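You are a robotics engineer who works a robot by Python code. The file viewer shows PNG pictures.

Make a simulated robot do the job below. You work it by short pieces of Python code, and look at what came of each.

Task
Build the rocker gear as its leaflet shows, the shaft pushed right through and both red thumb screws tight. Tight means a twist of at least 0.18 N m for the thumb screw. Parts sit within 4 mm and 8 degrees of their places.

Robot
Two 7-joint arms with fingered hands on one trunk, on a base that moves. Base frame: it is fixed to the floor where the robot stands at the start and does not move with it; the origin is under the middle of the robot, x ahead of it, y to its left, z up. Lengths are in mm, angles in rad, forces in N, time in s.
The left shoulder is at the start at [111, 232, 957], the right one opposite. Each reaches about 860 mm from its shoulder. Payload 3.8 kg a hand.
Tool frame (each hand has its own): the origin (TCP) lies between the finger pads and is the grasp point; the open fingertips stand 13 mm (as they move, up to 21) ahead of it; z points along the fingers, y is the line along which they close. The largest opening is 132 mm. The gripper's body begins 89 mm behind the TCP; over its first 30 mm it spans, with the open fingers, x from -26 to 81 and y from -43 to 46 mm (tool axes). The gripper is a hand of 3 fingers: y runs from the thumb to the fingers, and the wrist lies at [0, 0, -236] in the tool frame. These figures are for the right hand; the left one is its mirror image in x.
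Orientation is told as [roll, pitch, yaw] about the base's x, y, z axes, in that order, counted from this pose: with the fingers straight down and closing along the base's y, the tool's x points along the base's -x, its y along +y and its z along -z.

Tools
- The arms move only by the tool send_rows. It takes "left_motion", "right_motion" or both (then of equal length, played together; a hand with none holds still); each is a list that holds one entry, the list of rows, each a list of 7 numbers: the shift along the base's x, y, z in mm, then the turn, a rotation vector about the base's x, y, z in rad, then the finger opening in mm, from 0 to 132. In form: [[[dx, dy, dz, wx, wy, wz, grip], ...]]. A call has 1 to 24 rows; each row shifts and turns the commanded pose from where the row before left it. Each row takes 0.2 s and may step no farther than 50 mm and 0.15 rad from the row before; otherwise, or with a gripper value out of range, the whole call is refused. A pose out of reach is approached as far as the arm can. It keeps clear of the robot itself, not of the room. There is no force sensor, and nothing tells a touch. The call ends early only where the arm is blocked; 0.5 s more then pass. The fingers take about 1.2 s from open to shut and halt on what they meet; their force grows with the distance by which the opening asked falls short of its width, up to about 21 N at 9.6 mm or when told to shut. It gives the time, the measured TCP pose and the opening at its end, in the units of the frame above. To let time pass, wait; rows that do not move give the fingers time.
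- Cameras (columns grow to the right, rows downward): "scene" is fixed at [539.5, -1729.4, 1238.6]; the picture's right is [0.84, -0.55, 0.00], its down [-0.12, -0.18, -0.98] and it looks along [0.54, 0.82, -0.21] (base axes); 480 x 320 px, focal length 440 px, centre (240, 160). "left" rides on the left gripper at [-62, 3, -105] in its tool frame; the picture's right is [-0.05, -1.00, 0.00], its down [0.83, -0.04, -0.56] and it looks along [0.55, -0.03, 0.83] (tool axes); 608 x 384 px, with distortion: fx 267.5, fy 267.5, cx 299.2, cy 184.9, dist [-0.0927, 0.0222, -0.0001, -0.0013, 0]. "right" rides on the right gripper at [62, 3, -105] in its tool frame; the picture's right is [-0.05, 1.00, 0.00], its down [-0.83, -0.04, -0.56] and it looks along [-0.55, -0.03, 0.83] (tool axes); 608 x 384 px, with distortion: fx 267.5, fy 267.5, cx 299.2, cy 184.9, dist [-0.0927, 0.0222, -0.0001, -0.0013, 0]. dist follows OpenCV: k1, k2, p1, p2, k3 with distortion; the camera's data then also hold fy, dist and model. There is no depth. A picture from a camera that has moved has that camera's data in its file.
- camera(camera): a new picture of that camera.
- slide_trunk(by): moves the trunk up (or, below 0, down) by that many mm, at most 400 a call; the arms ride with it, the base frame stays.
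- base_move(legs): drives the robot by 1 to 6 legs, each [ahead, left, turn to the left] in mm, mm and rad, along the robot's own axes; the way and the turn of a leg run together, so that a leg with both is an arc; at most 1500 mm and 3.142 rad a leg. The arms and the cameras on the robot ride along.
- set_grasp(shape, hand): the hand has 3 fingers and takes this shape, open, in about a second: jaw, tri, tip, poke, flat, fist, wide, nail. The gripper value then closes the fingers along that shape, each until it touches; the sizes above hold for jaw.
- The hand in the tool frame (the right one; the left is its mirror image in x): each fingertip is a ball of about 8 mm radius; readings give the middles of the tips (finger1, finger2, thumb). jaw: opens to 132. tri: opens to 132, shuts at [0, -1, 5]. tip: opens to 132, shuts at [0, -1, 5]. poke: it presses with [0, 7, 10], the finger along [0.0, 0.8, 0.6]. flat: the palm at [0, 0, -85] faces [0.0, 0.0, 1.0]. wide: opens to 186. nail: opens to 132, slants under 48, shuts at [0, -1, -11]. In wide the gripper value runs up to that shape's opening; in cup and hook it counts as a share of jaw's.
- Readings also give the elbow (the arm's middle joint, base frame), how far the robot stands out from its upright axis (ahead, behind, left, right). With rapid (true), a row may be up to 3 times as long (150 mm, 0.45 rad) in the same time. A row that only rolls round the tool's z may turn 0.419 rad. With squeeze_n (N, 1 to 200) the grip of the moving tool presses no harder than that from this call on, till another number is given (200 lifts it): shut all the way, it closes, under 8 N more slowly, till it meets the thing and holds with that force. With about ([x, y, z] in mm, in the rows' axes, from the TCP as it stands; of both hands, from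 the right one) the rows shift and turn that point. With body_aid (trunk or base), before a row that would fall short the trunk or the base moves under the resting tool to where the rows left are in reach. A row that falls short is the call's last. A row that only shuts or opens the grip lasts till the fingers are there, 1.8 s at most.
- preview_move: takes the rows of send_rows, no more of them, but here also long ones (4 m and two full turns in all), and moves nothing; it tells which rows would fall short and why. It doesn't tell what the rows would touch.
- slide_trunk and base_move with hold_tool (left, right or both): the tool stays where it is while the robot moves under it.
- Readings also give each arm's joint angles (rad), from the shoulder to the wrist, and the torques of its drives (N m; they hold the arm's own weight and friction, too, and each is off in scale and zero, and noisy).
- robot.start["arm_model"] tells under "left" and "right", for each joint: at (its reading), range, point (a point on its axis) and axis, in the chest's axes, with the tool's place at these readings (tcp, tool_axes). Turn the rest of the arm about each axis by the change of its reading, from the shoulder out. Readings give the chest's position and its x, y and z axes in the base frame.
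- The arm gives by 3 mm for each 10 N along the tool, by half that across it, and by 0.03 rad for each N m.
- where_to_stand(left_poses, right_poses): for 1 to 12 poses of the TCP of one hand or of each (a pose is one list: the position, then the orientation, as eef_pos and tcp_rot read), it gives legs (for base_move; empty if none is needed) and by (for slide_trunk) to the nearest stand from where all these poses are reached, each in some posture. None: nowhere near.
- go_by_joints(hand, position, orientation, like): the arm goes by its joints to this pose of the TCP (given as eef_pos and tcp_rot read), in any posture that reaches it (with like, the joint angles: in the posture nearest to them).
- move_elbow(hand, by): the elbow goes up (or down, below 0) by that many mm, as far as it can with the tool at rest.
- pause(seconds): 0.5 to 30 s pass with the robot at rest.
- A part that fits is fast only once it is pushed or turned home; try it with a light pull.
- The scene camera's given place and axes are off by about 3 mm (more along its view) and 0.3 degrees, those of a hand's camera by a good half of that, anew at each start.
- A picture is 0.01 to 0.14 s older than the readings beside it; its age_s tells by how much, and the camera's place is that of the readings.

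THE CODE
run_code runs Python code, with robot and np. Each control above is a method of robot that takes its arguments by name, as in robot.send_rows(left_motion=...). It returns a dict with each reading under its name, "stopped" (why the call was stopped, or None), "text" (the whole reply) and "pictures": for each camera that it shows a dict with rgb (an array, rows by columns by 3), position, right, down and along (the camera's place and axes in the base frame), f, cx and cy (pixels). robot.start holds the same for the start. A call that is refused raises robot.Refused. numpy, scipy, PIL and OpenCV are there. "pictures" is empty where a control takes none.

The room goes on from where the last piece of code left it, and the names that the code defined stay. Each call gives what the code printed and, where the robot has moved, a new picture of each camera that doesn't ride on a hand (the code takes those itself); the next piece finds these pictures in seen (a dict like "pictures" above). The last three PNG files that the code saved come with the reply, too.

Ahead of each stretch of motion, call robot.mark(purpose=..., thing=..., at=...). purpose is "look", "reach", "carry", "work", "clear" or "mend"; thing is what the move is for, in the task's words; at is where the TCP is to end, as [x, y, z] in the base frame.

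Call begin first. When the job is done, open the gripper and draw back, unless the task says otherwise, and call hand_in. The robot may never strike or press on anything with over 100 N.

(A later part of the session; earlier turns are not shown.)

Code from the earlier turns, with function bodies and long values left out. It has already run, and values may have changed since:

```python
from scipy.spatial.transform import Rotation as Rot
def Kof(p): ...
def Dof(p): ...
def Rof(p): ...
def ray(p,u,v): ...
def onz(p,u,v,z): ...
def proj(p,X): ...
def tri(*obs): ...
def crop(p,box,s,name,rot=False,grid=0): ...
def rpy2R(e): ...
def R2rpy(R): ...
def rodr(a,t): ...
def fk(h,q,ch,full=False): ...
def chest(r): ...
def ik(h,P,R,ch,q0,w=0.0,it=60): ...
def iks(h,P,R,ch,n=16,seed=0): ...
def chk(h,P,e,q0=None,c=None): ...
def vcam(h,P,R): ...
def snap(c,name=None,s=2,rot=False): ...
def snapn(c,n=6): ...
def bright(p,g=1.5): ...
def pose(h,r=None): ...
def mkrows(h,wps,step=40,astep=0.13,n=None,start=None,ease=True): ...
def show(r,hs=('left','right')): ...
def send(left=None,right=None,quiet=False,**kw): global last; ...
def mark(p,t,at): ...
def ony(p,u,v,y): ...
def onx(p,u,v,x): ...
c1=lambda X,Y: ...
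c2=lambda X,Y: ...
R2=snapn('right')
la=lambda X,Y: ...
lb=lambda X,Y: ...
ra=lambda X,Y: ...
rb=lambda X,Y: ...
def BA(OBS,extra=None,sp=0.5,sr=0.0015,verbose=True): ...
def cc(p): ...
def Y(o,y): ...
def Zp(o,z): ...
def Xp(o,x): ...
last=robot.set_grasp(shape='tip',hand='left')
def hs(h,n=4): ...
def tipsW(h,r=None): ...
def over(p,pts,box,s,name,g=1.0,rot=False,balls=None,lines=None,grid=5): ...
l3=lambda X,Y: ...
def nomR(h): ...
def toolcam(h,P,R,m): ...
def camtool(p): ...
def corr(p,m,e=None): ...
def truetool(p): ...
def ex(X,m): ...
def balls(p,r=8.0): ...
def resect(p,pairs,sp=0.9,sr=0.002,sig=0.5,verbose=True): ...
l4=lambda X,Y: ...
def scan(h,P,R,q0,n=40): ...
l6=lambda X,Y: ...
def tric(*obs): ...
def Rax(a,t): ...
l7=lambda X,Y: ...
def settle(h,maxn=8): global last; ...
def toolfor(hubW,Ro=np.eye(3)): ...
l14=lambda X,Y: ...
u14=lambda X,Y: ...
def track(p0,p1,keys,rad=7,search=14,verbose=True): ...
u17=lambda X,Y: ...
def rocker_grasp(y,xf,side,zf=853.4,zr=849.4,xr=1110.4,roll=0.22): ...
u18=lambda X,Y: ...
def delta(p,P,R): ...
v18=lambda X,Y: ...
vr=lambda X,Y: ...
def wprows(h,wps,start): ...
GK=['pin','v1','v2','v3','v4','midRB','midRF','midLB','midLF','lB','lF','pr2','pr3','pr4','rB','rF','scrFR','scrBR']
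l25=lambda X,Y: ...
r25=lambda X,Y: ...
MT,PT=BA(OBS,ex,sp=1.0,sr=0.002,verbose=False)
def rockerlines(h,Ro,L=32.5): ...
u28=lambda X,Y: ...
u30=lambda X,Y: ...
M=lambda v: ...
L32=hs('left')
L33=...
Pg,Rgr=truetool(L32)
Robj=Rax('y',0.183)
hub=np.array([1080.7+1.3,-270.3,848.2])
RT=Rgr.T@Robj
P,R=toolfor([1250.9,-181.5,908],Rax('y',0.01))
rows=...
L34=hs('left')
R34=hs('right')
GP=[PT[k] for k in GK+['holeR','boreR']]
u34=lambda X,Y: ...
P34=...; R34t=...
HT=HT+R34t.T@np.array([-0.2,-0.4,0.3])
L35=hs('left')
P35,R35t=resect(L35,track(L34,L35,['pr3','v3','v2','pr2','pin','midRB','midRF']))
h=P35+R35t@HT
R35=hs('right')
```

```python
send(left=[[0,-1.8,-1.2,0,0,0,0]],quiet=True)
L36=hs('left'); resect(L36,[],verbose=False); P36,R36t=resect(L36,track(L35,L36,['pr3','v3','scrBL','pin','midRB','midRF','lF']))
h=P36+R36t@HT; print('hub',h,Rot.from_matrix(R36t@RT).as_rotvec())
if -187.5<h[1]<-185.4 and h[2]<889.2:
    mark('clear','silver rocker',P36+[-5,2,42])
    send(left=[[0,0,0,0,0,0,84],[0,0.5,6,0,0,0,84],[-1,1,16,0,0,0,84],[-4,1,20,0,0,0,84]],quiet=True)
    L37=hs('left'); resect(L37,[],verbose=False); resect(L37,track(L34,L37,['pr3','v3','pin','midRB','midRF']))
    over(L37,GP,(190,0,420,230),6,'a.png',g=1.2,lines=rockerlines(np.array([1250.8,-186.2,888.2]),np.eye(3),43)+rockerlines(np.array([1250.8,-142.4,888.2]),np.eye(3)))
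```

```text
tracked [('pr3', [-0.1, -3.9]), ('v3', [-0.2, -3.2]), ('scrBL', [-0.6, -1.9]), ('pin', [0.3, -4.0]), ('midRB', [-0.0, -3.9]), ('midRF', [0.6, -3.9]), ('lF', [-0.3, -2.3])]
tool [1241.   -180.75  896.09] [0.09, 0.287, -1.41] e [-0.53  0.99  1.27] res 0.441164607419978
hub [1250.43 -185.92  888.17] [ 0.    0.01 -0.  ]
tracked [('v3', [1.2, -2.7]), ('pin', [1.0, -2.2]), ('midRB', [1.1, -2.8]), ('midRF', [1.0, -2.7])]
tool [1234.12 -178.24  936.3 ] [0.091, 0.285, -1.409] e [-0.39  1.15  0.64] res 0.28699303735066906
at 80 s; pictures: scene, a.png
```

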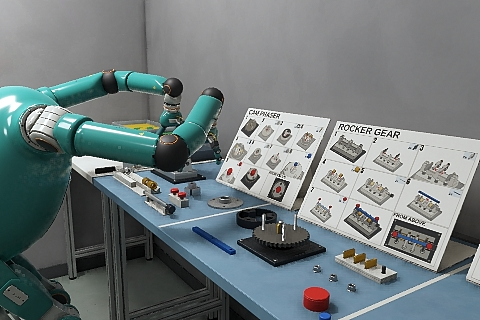

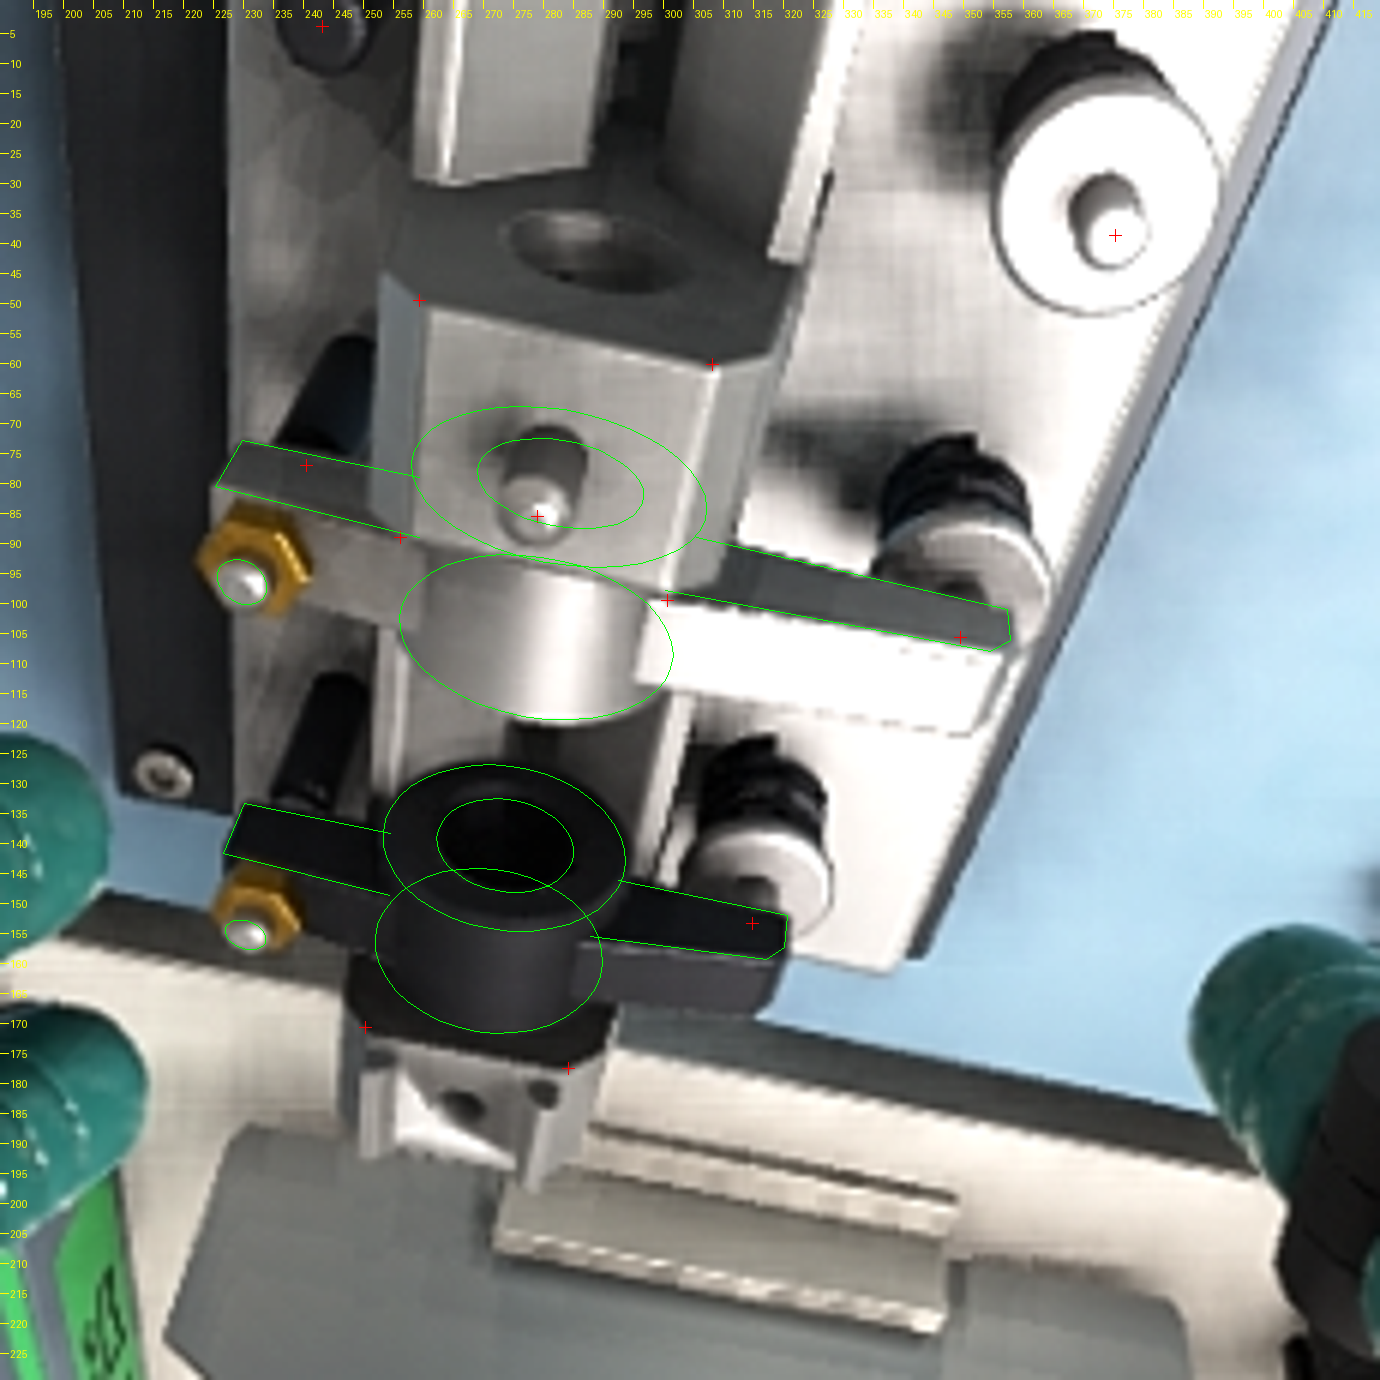

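```python
Pg,Rg=rocker_grasp(-120.4,1038.0,1,zf=857.3,zr=845.0,xr=1110.0,roll=0.29); print(Pg,R2rpy(Rg))
rows=mkrows('left',[([1190,-165,944],None,72,30),([1100,-128,922],Rg,62,36),(Pg+[0,0,44],Rg,62,22),(Pg+[0,0,29],Rg,62,12)],start=truetool(L37))
mark('reach','silver rocker',Pg)
send(left=rows)
L38=hs('left'); resect(L38,[])
hS=np.array([1080.6,-120.1,848.1])
over(L38,[PT[k] for k in ['n1','tipL1','railRL']],(180,40,420,240),6,'a.png',g=1.0,balls=balls(L38),grid=10,lines=rockerlines(hS,np.eye(3),43.3))
```

```text
[1073.99 -124.72  857.5 ] [-0.09 -0.3  -1.68]
t 83.1 stopped None
  left [1074.6, -127.3, 887.4] [-0.096, -0.309, -1.676] w 62.6 q [1.915, 1.349, -1.312, 2.183, -1.21, 1.246, -2.056] 
     tips [[-11.6, 38.2, 4.9], [12.7, 39.2, 5.8], [0.0, -40.8, 3.9]] tq [14.98, 4.32, 4.64, -0.76, -0.04, -0.3, 0.18]
tool [1074.86 -126.22  886.11] [-0.096, -0.308, -1.677] e [-0.11 -0.44  0.53] res 0
at 83 s; pictures: scene, a.png
```

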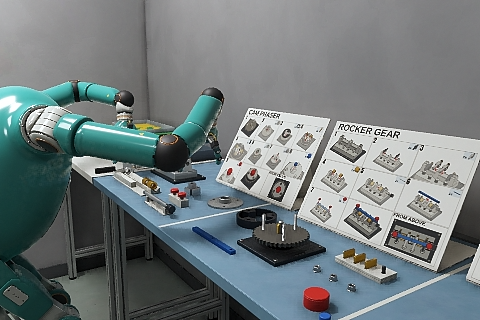

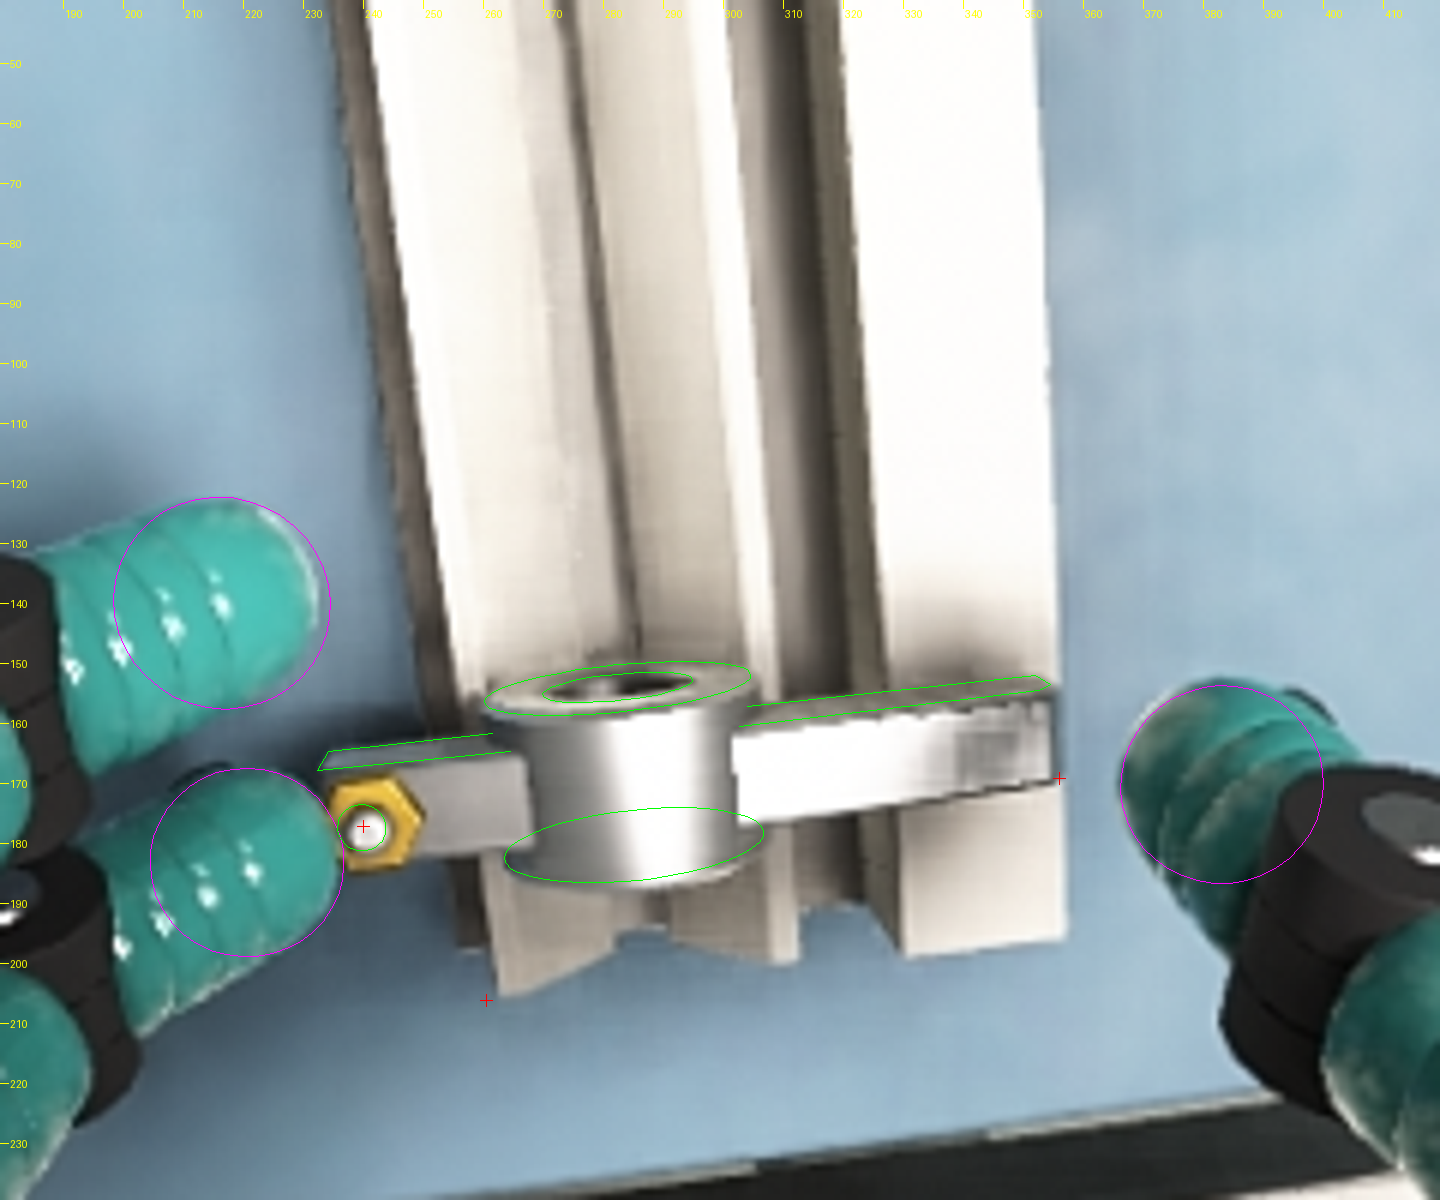

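```python
u38=lambda X,Y:(180+X/6,40+Y/6)
P38,R38t=resect(L38,[(PT['n1'],u38(366,832)),(hS+[-41.8,4.3,5.6],u38(1052,781)),(hS+[29.5,-4.3,-2.2],u38(331,754))])
for k,uv,z in [('kA',(500,996),845.5),('kB',(1067,939),845.5),('kC',(903,957),845.5),('kD',(799,961),838)]: PT[k]=Zp((L38,*u38(*uv)),z)
f=P38+R38t@[12,38.7,5.2]; print(f)
d=np.array([1112.8,-120.2,861.6])-f; w=delta(L38,Pg,Rg)[1]; d2=Pg-(P38+d); print(d,d2,w)
mark('work','silver rocker',P38+d)
send(left=[[d[0],d[1],d[2]*0.45,*w,62],[0,0,d[2]*0.3,0,0,0,62],[0,0,d[2]*0.25,0,0,0,62],[0,0,0,0,0,0,62]],quiet=True)
mark('reach','silver rocker',Pg)
send(left=[[0,0,0,0,0,0,84],[d2[0],d2[1],d2[2]*0.55,0,0,0,84],[0,0,d2[2]*0.45+0.4,0,0,0,84]])
L39=hs('left'); resect(L39,[],verbose=False); resect(L39,track(L38,L39,['kA','kB','kC','kD'])); R39=hs('right'); R39['e']=R2['e']
print([b[0] for b in balls(L39)],delta(L39,Pg,Rg))
RL=rockerlines(hS,Rax('y',0.18),43.3)
over(L39,[PT[k] for k in ['kA','kB','kC','kD']],(180,90,420,260),6,'a.png',g=1.0,balls=balls(L39),grid=10,lines=RL)
over(R39,None,(345,230,425,280),15,'c.png',g=1.4,rot=True,lines=RL,balls=balls(L39))
```

```text
tool [1075.11 -126.6   885.62] [-0.095, -0.308, -1.676] e [ 0.15 -0.82  0.04] res 0.3630002364781433
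[1113.85 -121.9   873.53]
[ -1.05   1.7  -11.93] [ -0.07   0.18 -16.18] [ 0. -0. -0.]
t 85.5 stopped None
  left [1073.7, -126.1, 858.1] [-0.092, -0.297, -1.68] w 84.5 q [1.881, 1.332, -1.368, 2.194, -1.283, 1.192, -2.049] 
     tips [[-12.4, 49.7, 6.8], [12.1, 50.9, 4.9], [0.3, -50.2, 3.9]] tq [14.99, 5.28, 4.96, -0.2, 0.03, -0.28, 0.11]
tracked []
tool [1073.31 -126.47  857.74] [-0.093, -0.299, -1.678] e [0.16 0.15 0.15] res 0
[array([1120.25, -146.82,  850.5 ]), array([1124.17, -123.17,  844.97]), array([1023.31, -120.56,  858.41])] (array([ 0.68,  1.75, -0.23]), array([-0.,  0.,  0.]))
at 86 s; pictures: scene, a.png, c.png
```

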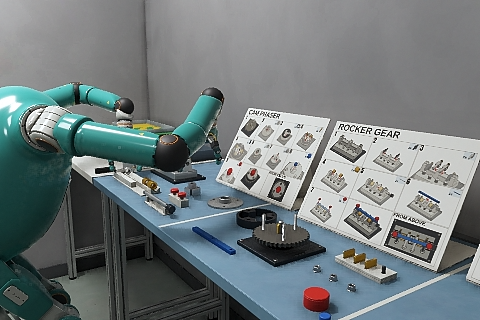

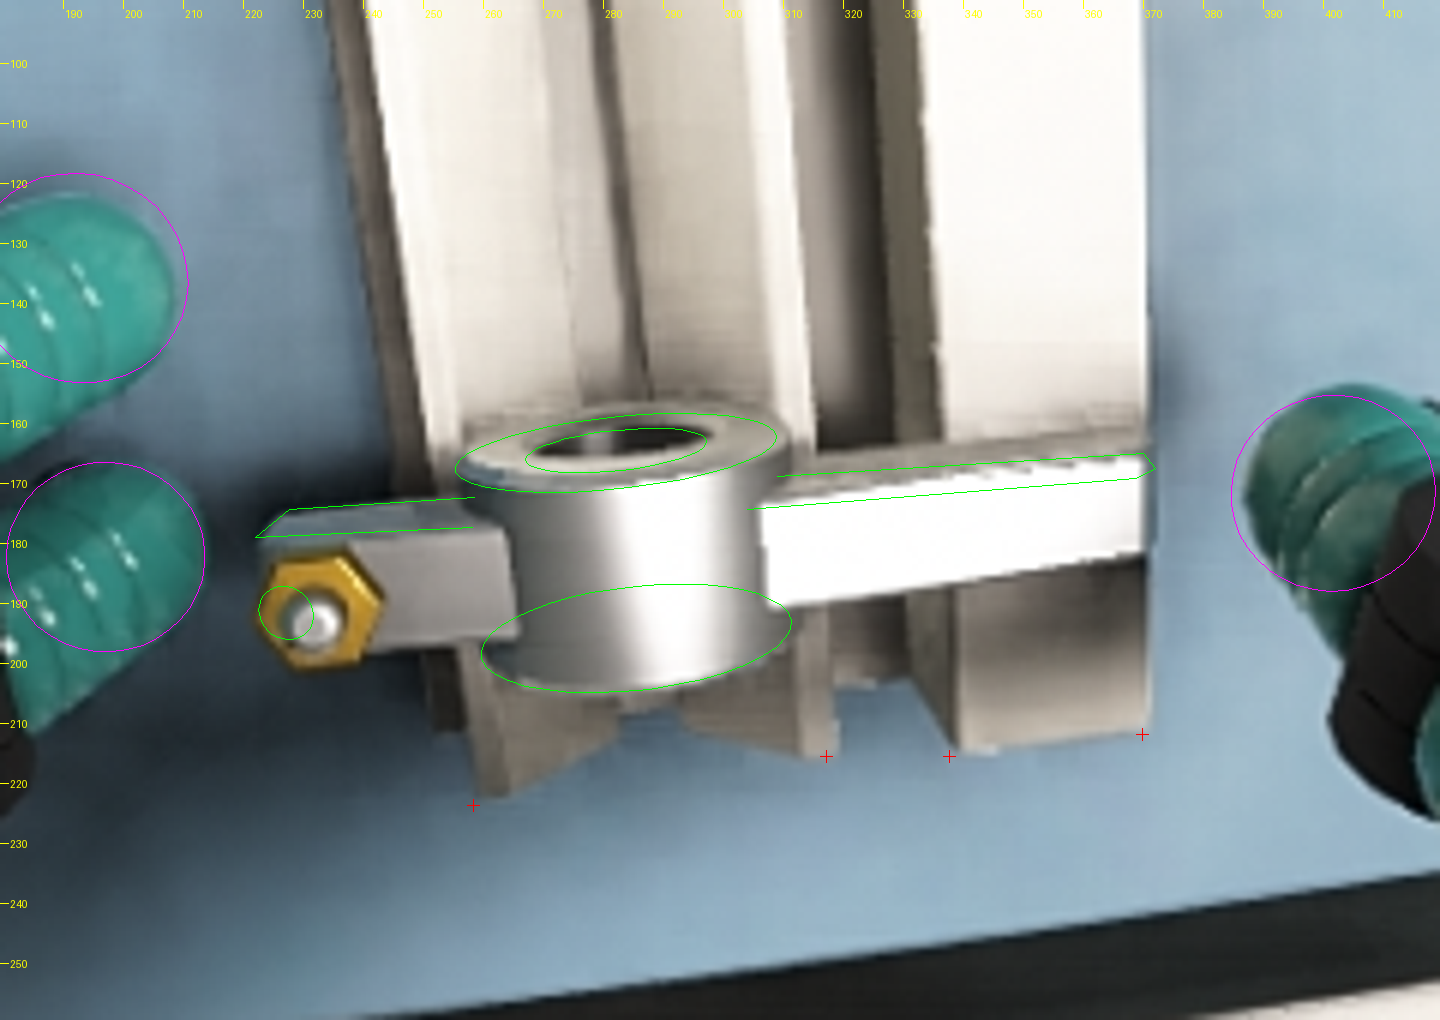

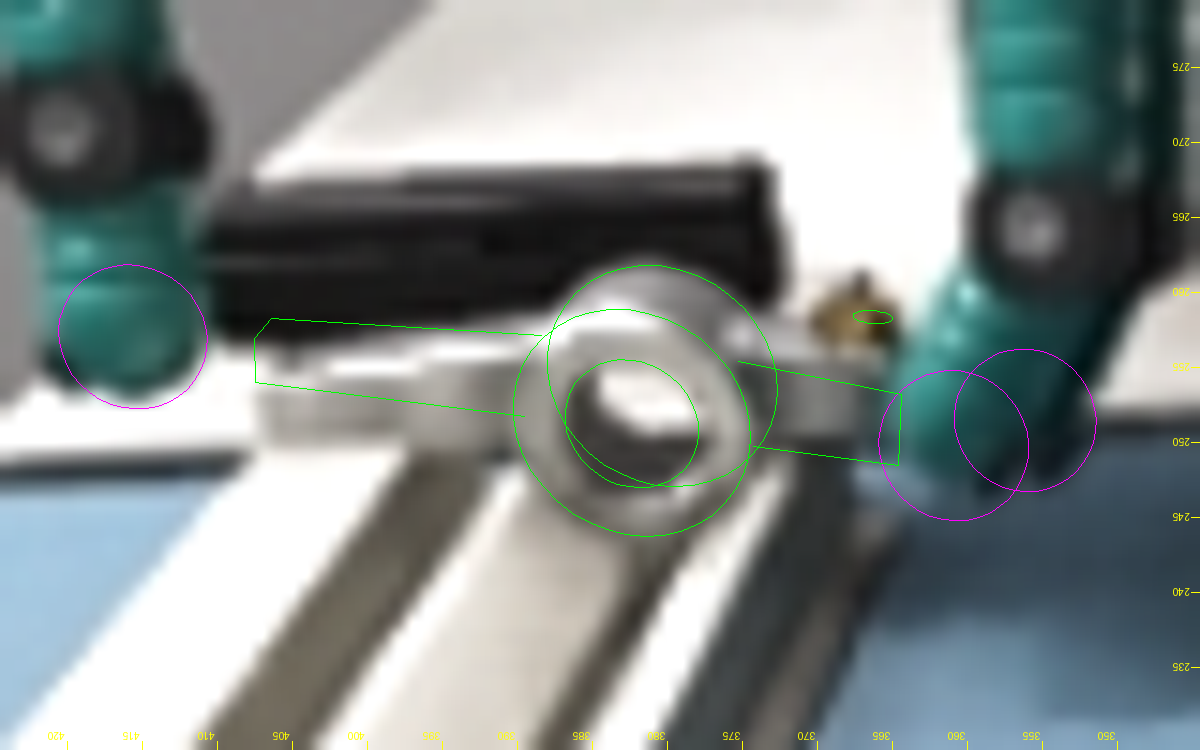

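```python
u39=lambda X,Y:(180+X/6,90+Y/6)
P39,R39t=resect(L39,[(PT['kA'],u39(482,798)),(PT['kB'],u39(1151,727)),(PT['kC'],u39(961,752)),(PT['kD'],u39(838,755))])
print(Zp((L39,*u39(313,626)),861.1))
f=P39+R39t@[12,38.7,5.2]; d=np.array([1112.3,-120.1,860.3])-f; print(f,d)
mark('mend','silver rocker',P39+d)
send(left=[[d[0],d[1],14,0,0,0,84],[0,0,d[2]-14+11,0,0,0,84],[0,0,0,0,0,0,62],[0,0,-5,0,0,0,62],[0,0,-3.5,0,0,0,62],[0,0,-2.5,0,0,0,62]])
L40=hs('left'); resect(L40,[],verbose=False); resect(L40,track(L39,L40,['kA','kB','kC','kD'])); R40=hs('right'); R40['e']=R2['e']
print([b[0] for b in balls(L40)])
over(L40,[PT[k] for k in ['kA','kB','kC','kD']],(180,90,420,260),6,'a.png',g=1.0,balls=balls(L40),grid=10,lines=RL)
over(R40,None,(345,230,425,280),15,'c.png',g=1.4,rot=True,lines=RL,balls=balls(L40))
```

```text
tool [1074.22 -126.02  857.64] [-0.093, -0.3, -1.678] e [1.08 0.59 0.05] res 0.5661327177013504
[1105.99 -119.77  861.1 ]
[1113.   -121.28  845.71] [-0.7   1.18 14.59]
t 88.4 stopped None
  left [1073.1, -125.8, 874.2] [-0.089, -0.3, -1.679] w 62.6 q [1.895, 1.347, -1.339, 2.196, -1.25, 1.222, -2.054] 
     tips [[-12.0, 38.8, 6.1], [11.8, 40.2, 4.5], [0.2, -40.0, 4.9]] tq [13.22, 4.0, 3.95, 0.34, 0.23, -0.19, 0.1]
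tracked []
tool [1073.99 -123.85  872.55] [-0.089, -0.298, -1.678] e [-0.37 -0.8   0.68] res 0
[array([1110.35, -142.13,  866.98]), array([1114.37, -119.25,  861.39]), array([1033.93, -119.73,  871.2 ])]
at 88 s; pictures: scene, a.png, c.png
```

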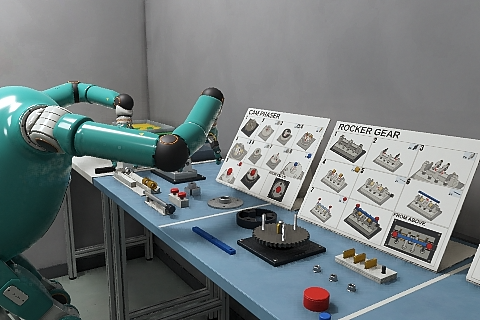

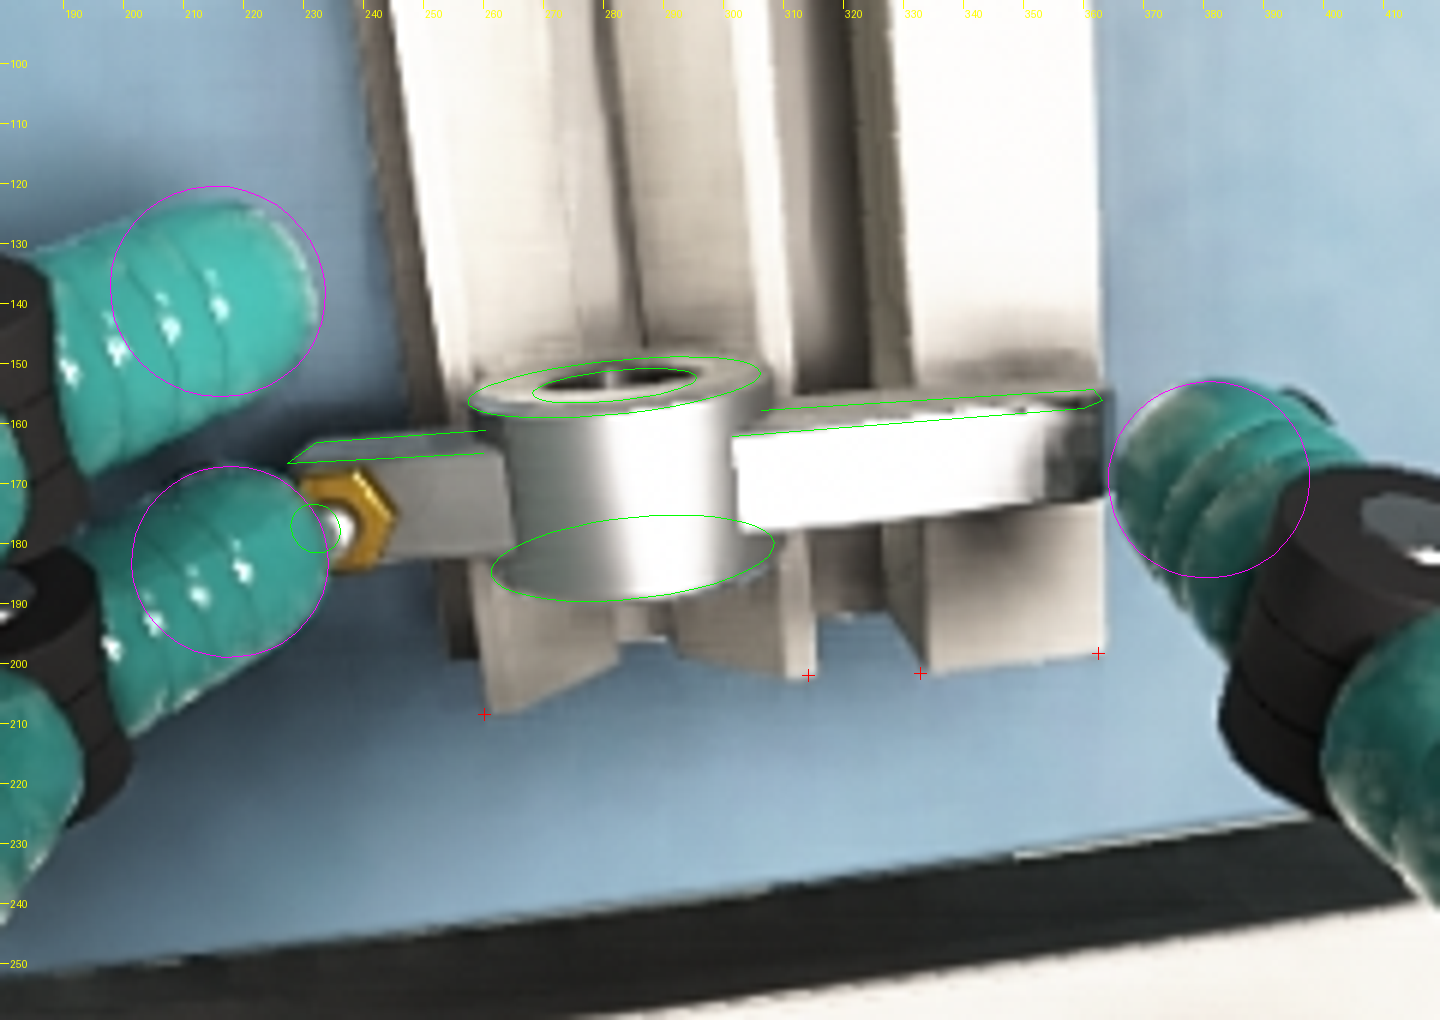

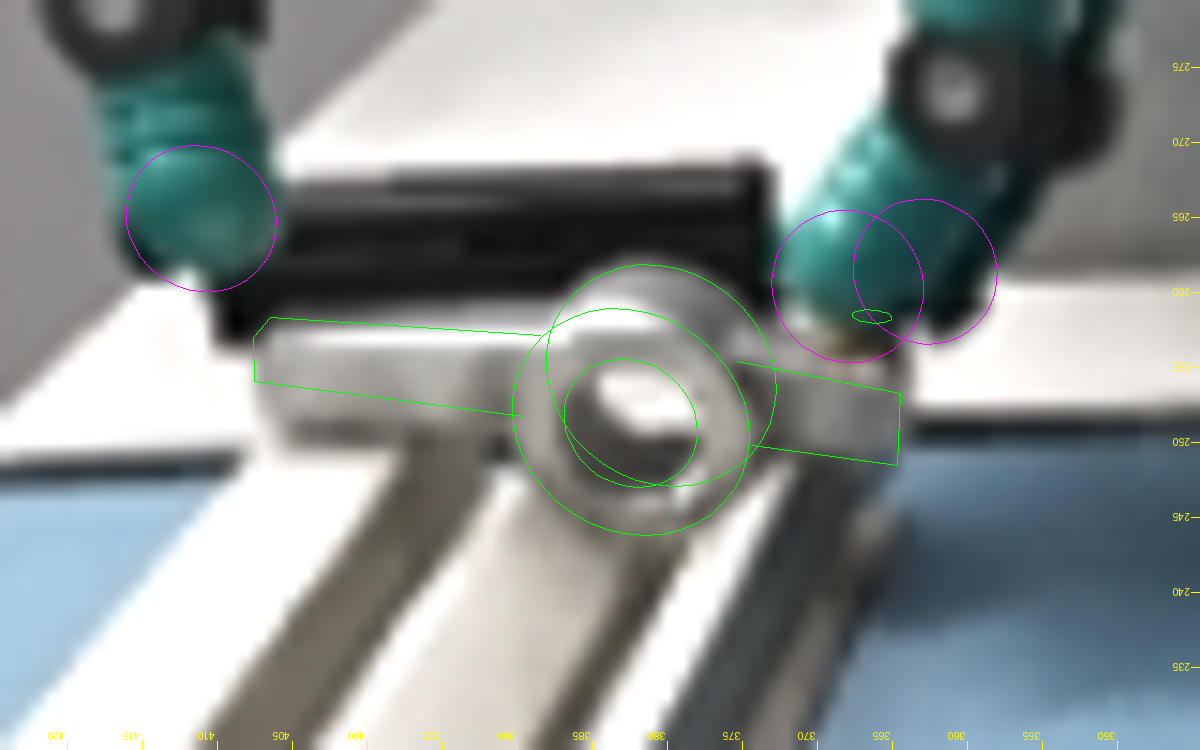

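```python
send(left=[[0,0,-2.8,0,0,0,62]])
L41=hs('left'); resect(L41,[],verbose=False); resect(L41,track(L40,L41,['kA','kB','kC','kD'])); R41=hs('right'); R41['e']=R2['e']
print([b[0] for b in balls(L41)])
over(L41,[PT[k] for k in ['kA','kB','kC','kD']],(180,90,420,260),6,'a.png',g=1.0,balls=balls(L41),grid=10,lines=RL)
over(R41,None,(345,230,425,280),15,'c.png',g=1.4,rot=True,lines=RL)
```

```text
t 89.0 stopped None
  left [1073.1, -123.7, 870.5] [-0.089, -0.3, -1.679] w 63.3 q [1.89, 1.349, -1.34, 2.197, -1.257, 1.216, -2.054] 
     tips [[-12.0, 38.8, 6.1], [11.6, 40.7, 5.0], [0.2, -40.0, 4.9]] tq [13.44, 4.78, 3.96, 0.54, 0.35, 0.09, 0.15]
tracked [('kA', [-0.3, 0.1]), ('kB', [-0.4, 0.0]), ('kC', [-0.4, 0.4]), ('kD', [-0.4, 0.1])]
tool [1073.57 -123.32  869.95] [-0.089, -0.299, -1.678] e [-0.49 -0.27  0.31] res 0.2381832071790484
[array([1109.94, -141.58,  864.38]), array([1114.35, -119.09,  858.31]), array([1033.5 , -119.22,  868.64])]
at 89 s; pictures: scene, a.png, c.png
```

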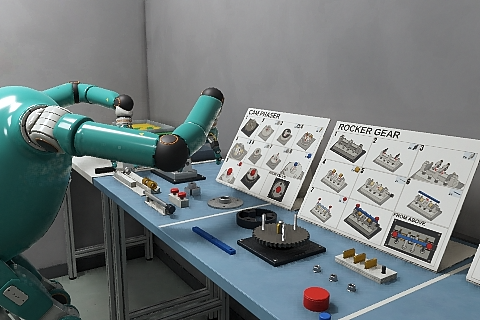

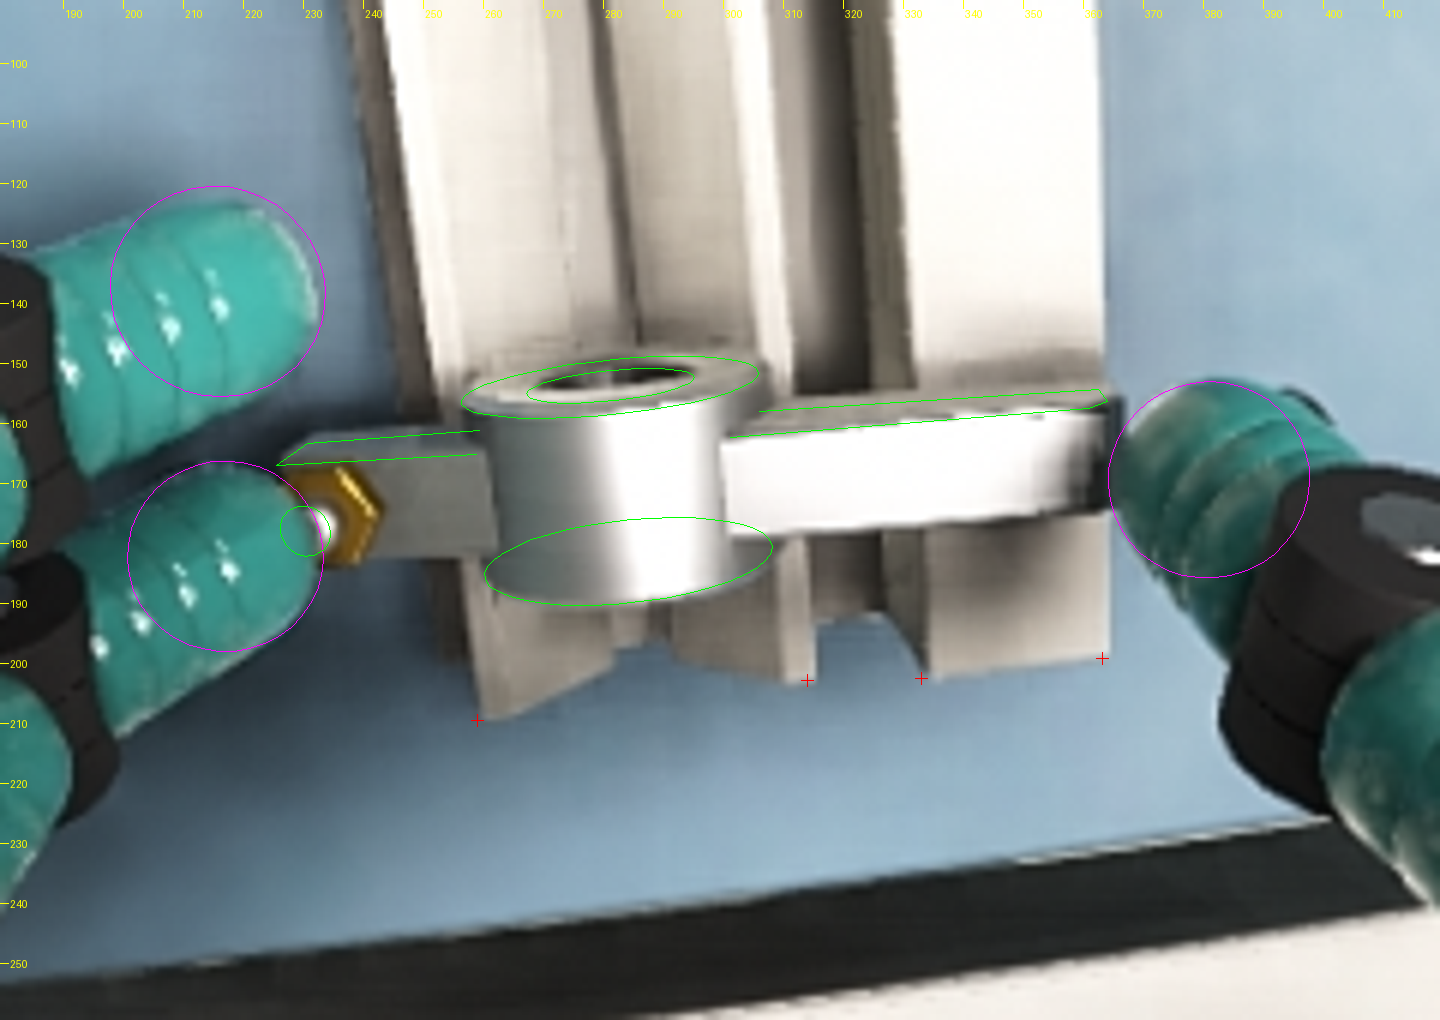

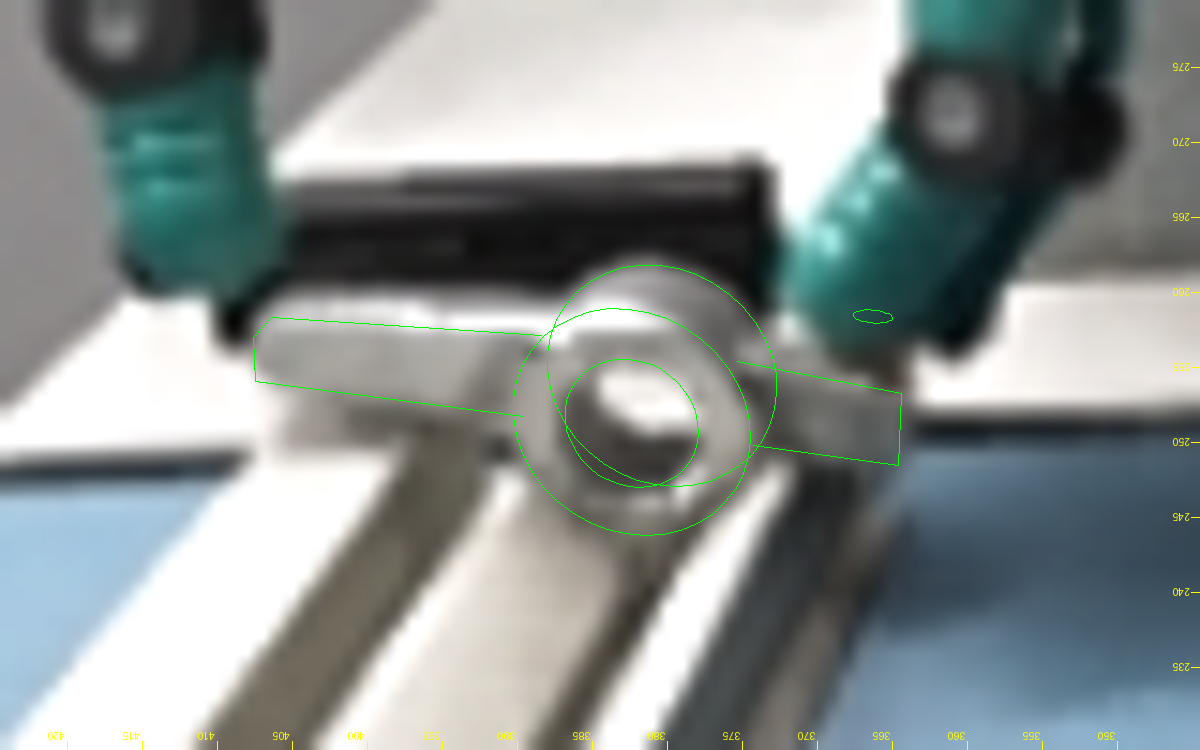

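```python
d,w=delta(L41,Pg,Rg); print(d,w)
mark('reach','silver rocker',Pg)
send(left=[[0,0,0,0,0,0,84],[d[0]-0.3,d[1]+0.3,d[2]*0.55,*w,84],[0,0,d[2]*0.45,0,0,0,84]])
L42=hs('left'); resect(L42,[],verbose=False); resect(L42,track(L39,L42,['kA','kB','kC','kD'])); R42=hs('right'); R42['e']=R2['e']
print([b[0] for b in balls(L42)],delta(L42,Pg,Rg))
over(L42,[PT[k] for k in ['kA','kB','kC','kD']],(180,90,420,260),6,'a.png',g=1.0,balls=balls(L42),grid=10,lines=RL)
over(R42,None,(345,230,425,280),15,'c.png',g=1.4,rot=True,lines=RL,balls=balls(L42))
```

```text
[  0.42  -1.4  -12.45] [-0.  0. -0.]
t 90.4 stopped None
  left [1073.1, -125.7, 857.7] [-0.096, -0.306, -1.676] w 84.2 q [1.862, 1.335, -1.349, 2.194, -1.279, 1.194, -2.058] 
     tips [[-12.2, 49.4, 5.0], [11.7, 49.2, 4.9], [0.6, -50.7, 4.1]] tq [14.45, 4.97, 4.7, -0.53, 0.01, -0.27, 0.14]
tracked [('kC', [-0.9, 1.7]), ('kD', [-1.0, 1.2])]
tool [1073.61 -125.57  856.94] [-0.097, -0.308, -1.677] e [-1.04 -0.95  0.03] res 0.29664386979618484
[array([1120.47, -145.23,  851.33]), array([1122.7 , -122.52,  844.2 ]), array([1023.12, -119.36,  857.55])] (array([0.38, 0.85, 0.57]), array([ 0., -0.,  0.]))
at 90 s; pictures: scene, a.png, c.png
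```

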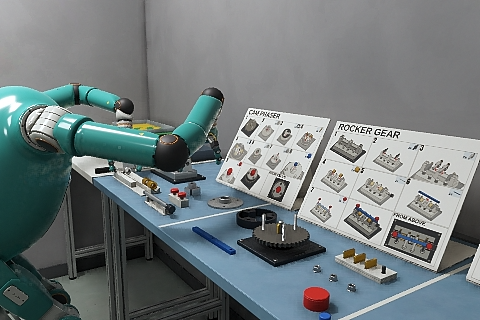

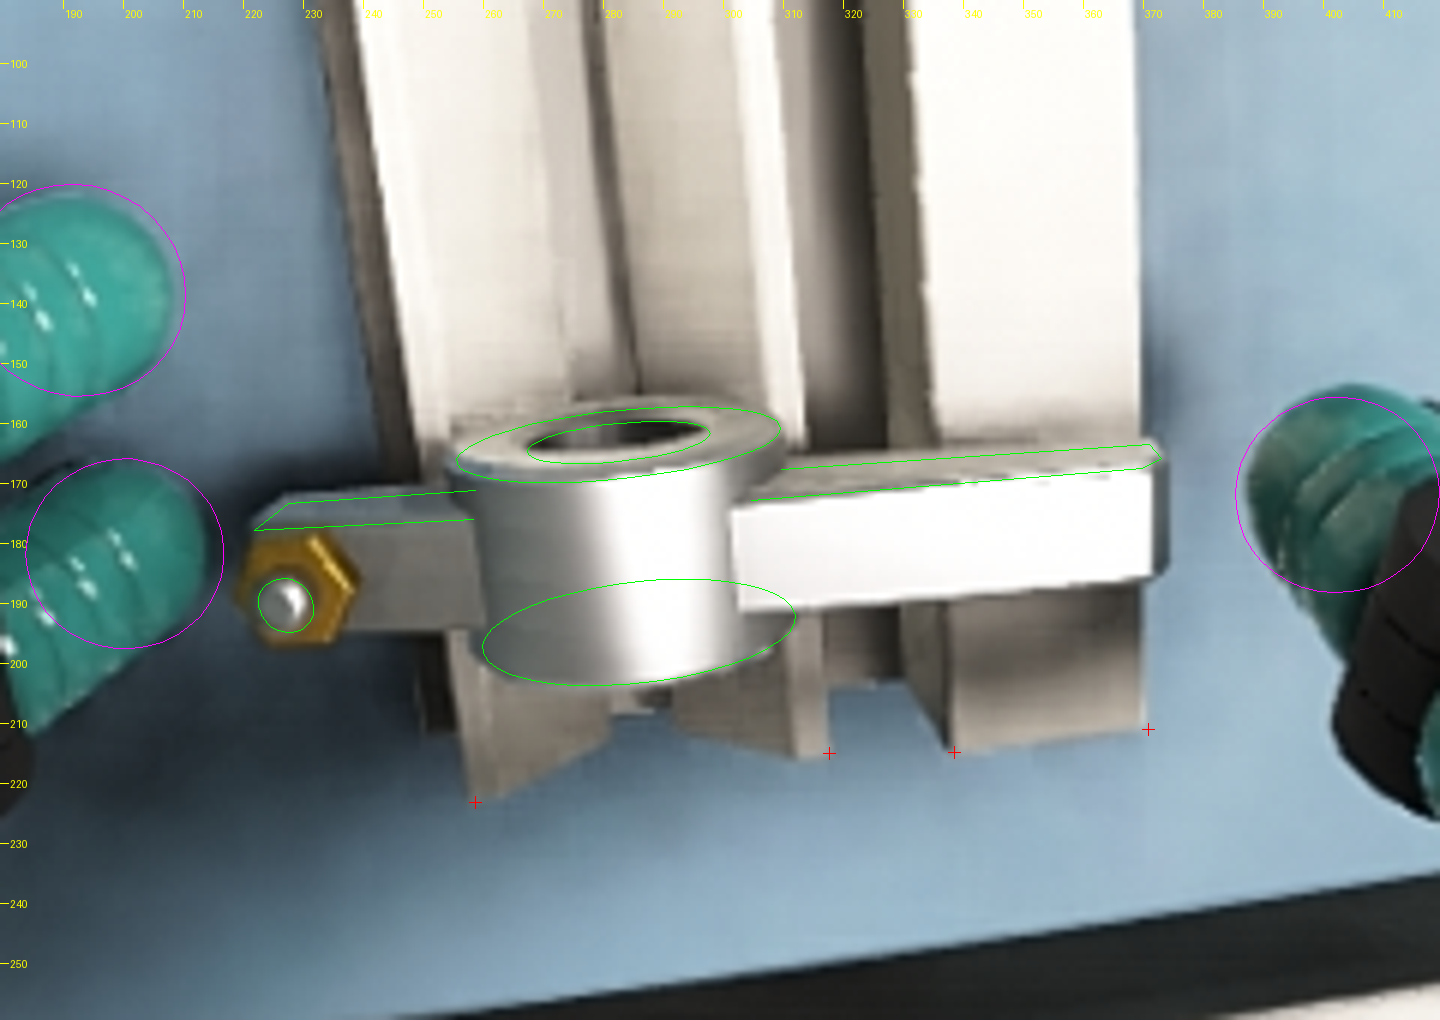

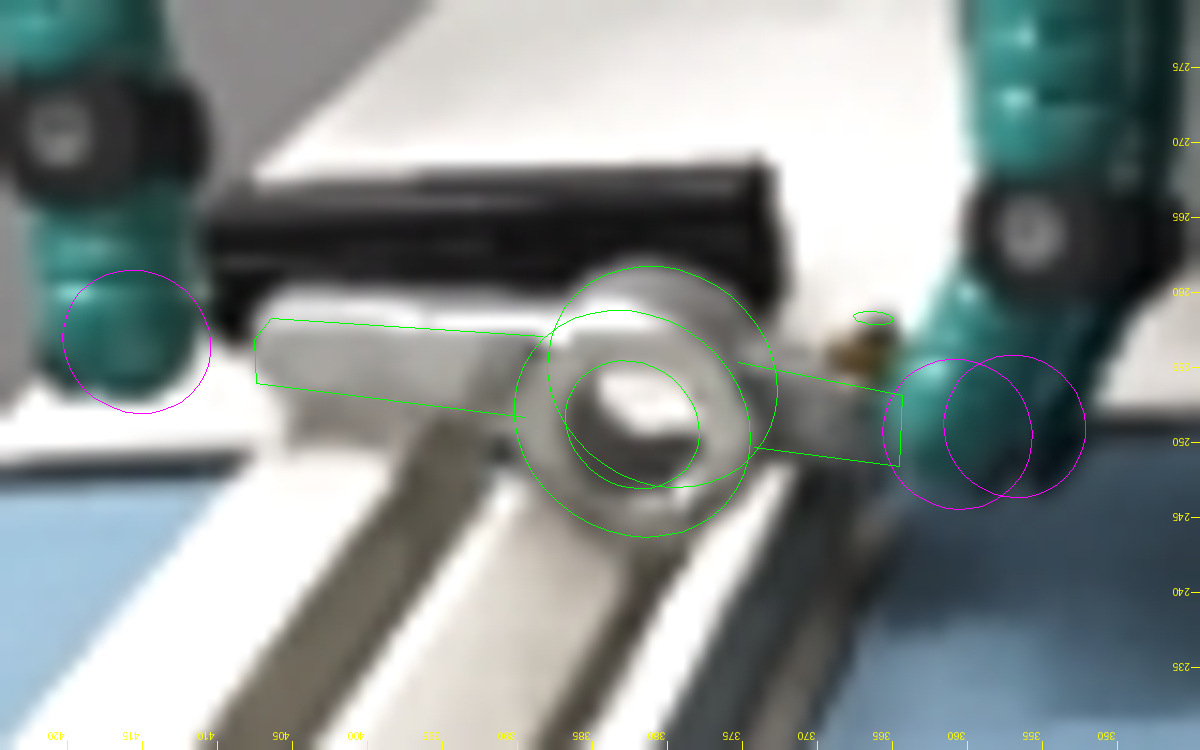

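```python
send(left=[[0.3,1.0,0.2,0,0,0.01,80],[0,0,0,0,0,0,0]],squeeze_n=10,quiet=True); settle('left')
L43=hs('left'); resect(L43,[],verbose=False); resect(L43,track(L42,L43,['kA','kB','kC','kD']))
t=np.array(last['left_fingertips']); sp=np.linalg.norm(t[1]-t[2]); print('span',sp,[b[0] for b in balls(L43)])
over(L43,None,(180,90,420,260),6,'a.png',g=1.0,grid=10,lines=RL)
if 82<sp<87.5:
    mark('carry','silver rocker',[1074,-124,900])
    send(left=[[0,0,4,0,0,0,0],[0,0,8,0,0,0,0],[0,0,14,0,0,0,0],[0,0,18,0,0,0,0]])
    L44=hs('left'); resect(L44,[])
    over(L44,None,(180,90,420,260),6,'b.png',g=1.0,grid=10)
```

```text
92.4 63.2 [[-12.2, 25.9, 4.9], [12.1, 44.3, 5.1], [-0.1, -44.3, 4.3]]
    92.9 59.7 [[-12.0, 19.2, 4.7], [12.1, 44.3, 5.1], [-0.1, -44.3, 4.3]]
    93.4 55.5 [[-12.6, 11.2, 5.8], [12.1, 44.3, 5.1], [-0.1, -44.3, 4.3]]
    93.9 51.3 [[-12.2, 4.8, 3.9], [11.7, 43.6, 5.2], [-0.1, -42.9, 3.9]]
    94.4 48.9 [[-12.0, -0.8, 1.9], [11.9, 44.4, 6.2], [0.3, -41.3, 3.9]]
    94.9 49.0 [[-12.0, -0.8, 1.9], [12.7, 44.2, 5.3], [0.3, -41.3, 3.9]]
    95.4 49.0 [[-12.0, -0.8, 1.9], [12.7, 44.2, 5.3], [0.3, -41.3, 3.9]]
tracked [('kA', [1.5, 1.4]), ('kB', [-0.8, 1.9]), ('kC', [1.3, 1.0]), ('kD', [0.9, 0.9])]
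tool [1073.03 -125.    857.61] [-0.099, -0.307, -1.668] e [ 0.42 -1.31  0.76] res 1.1331391080836966
span 86.40584470971856 [array([1070.89, -136.84,  859.51]), array([1117.17, -120.05,  844.59]), array([1031.77, -120.65,  857.71])]
t 96.6 stopped None
  left [1071.8, -123.7, 904.1] [-0.096, -0.304, -1.669] w 48.2 q [1.948, 1.368, -1.306, 2.189, -1.171, 1.265, -2.051] 
     tips [[-12.0, -0.8, 1.9], [12.1, 45.3, 5.1], [0.1, -39.7, 4.5]] tq [15.21, 3.37, 4.64, -1.03, 0.13, -0.23, 0.23]
tool [1072.4  -123.94  901.75] [-0.095, -0.308, -1.668] e [-0.25  0.1   0.97] res 0
at 97 s; pictures: scene, a.png, b.png
```

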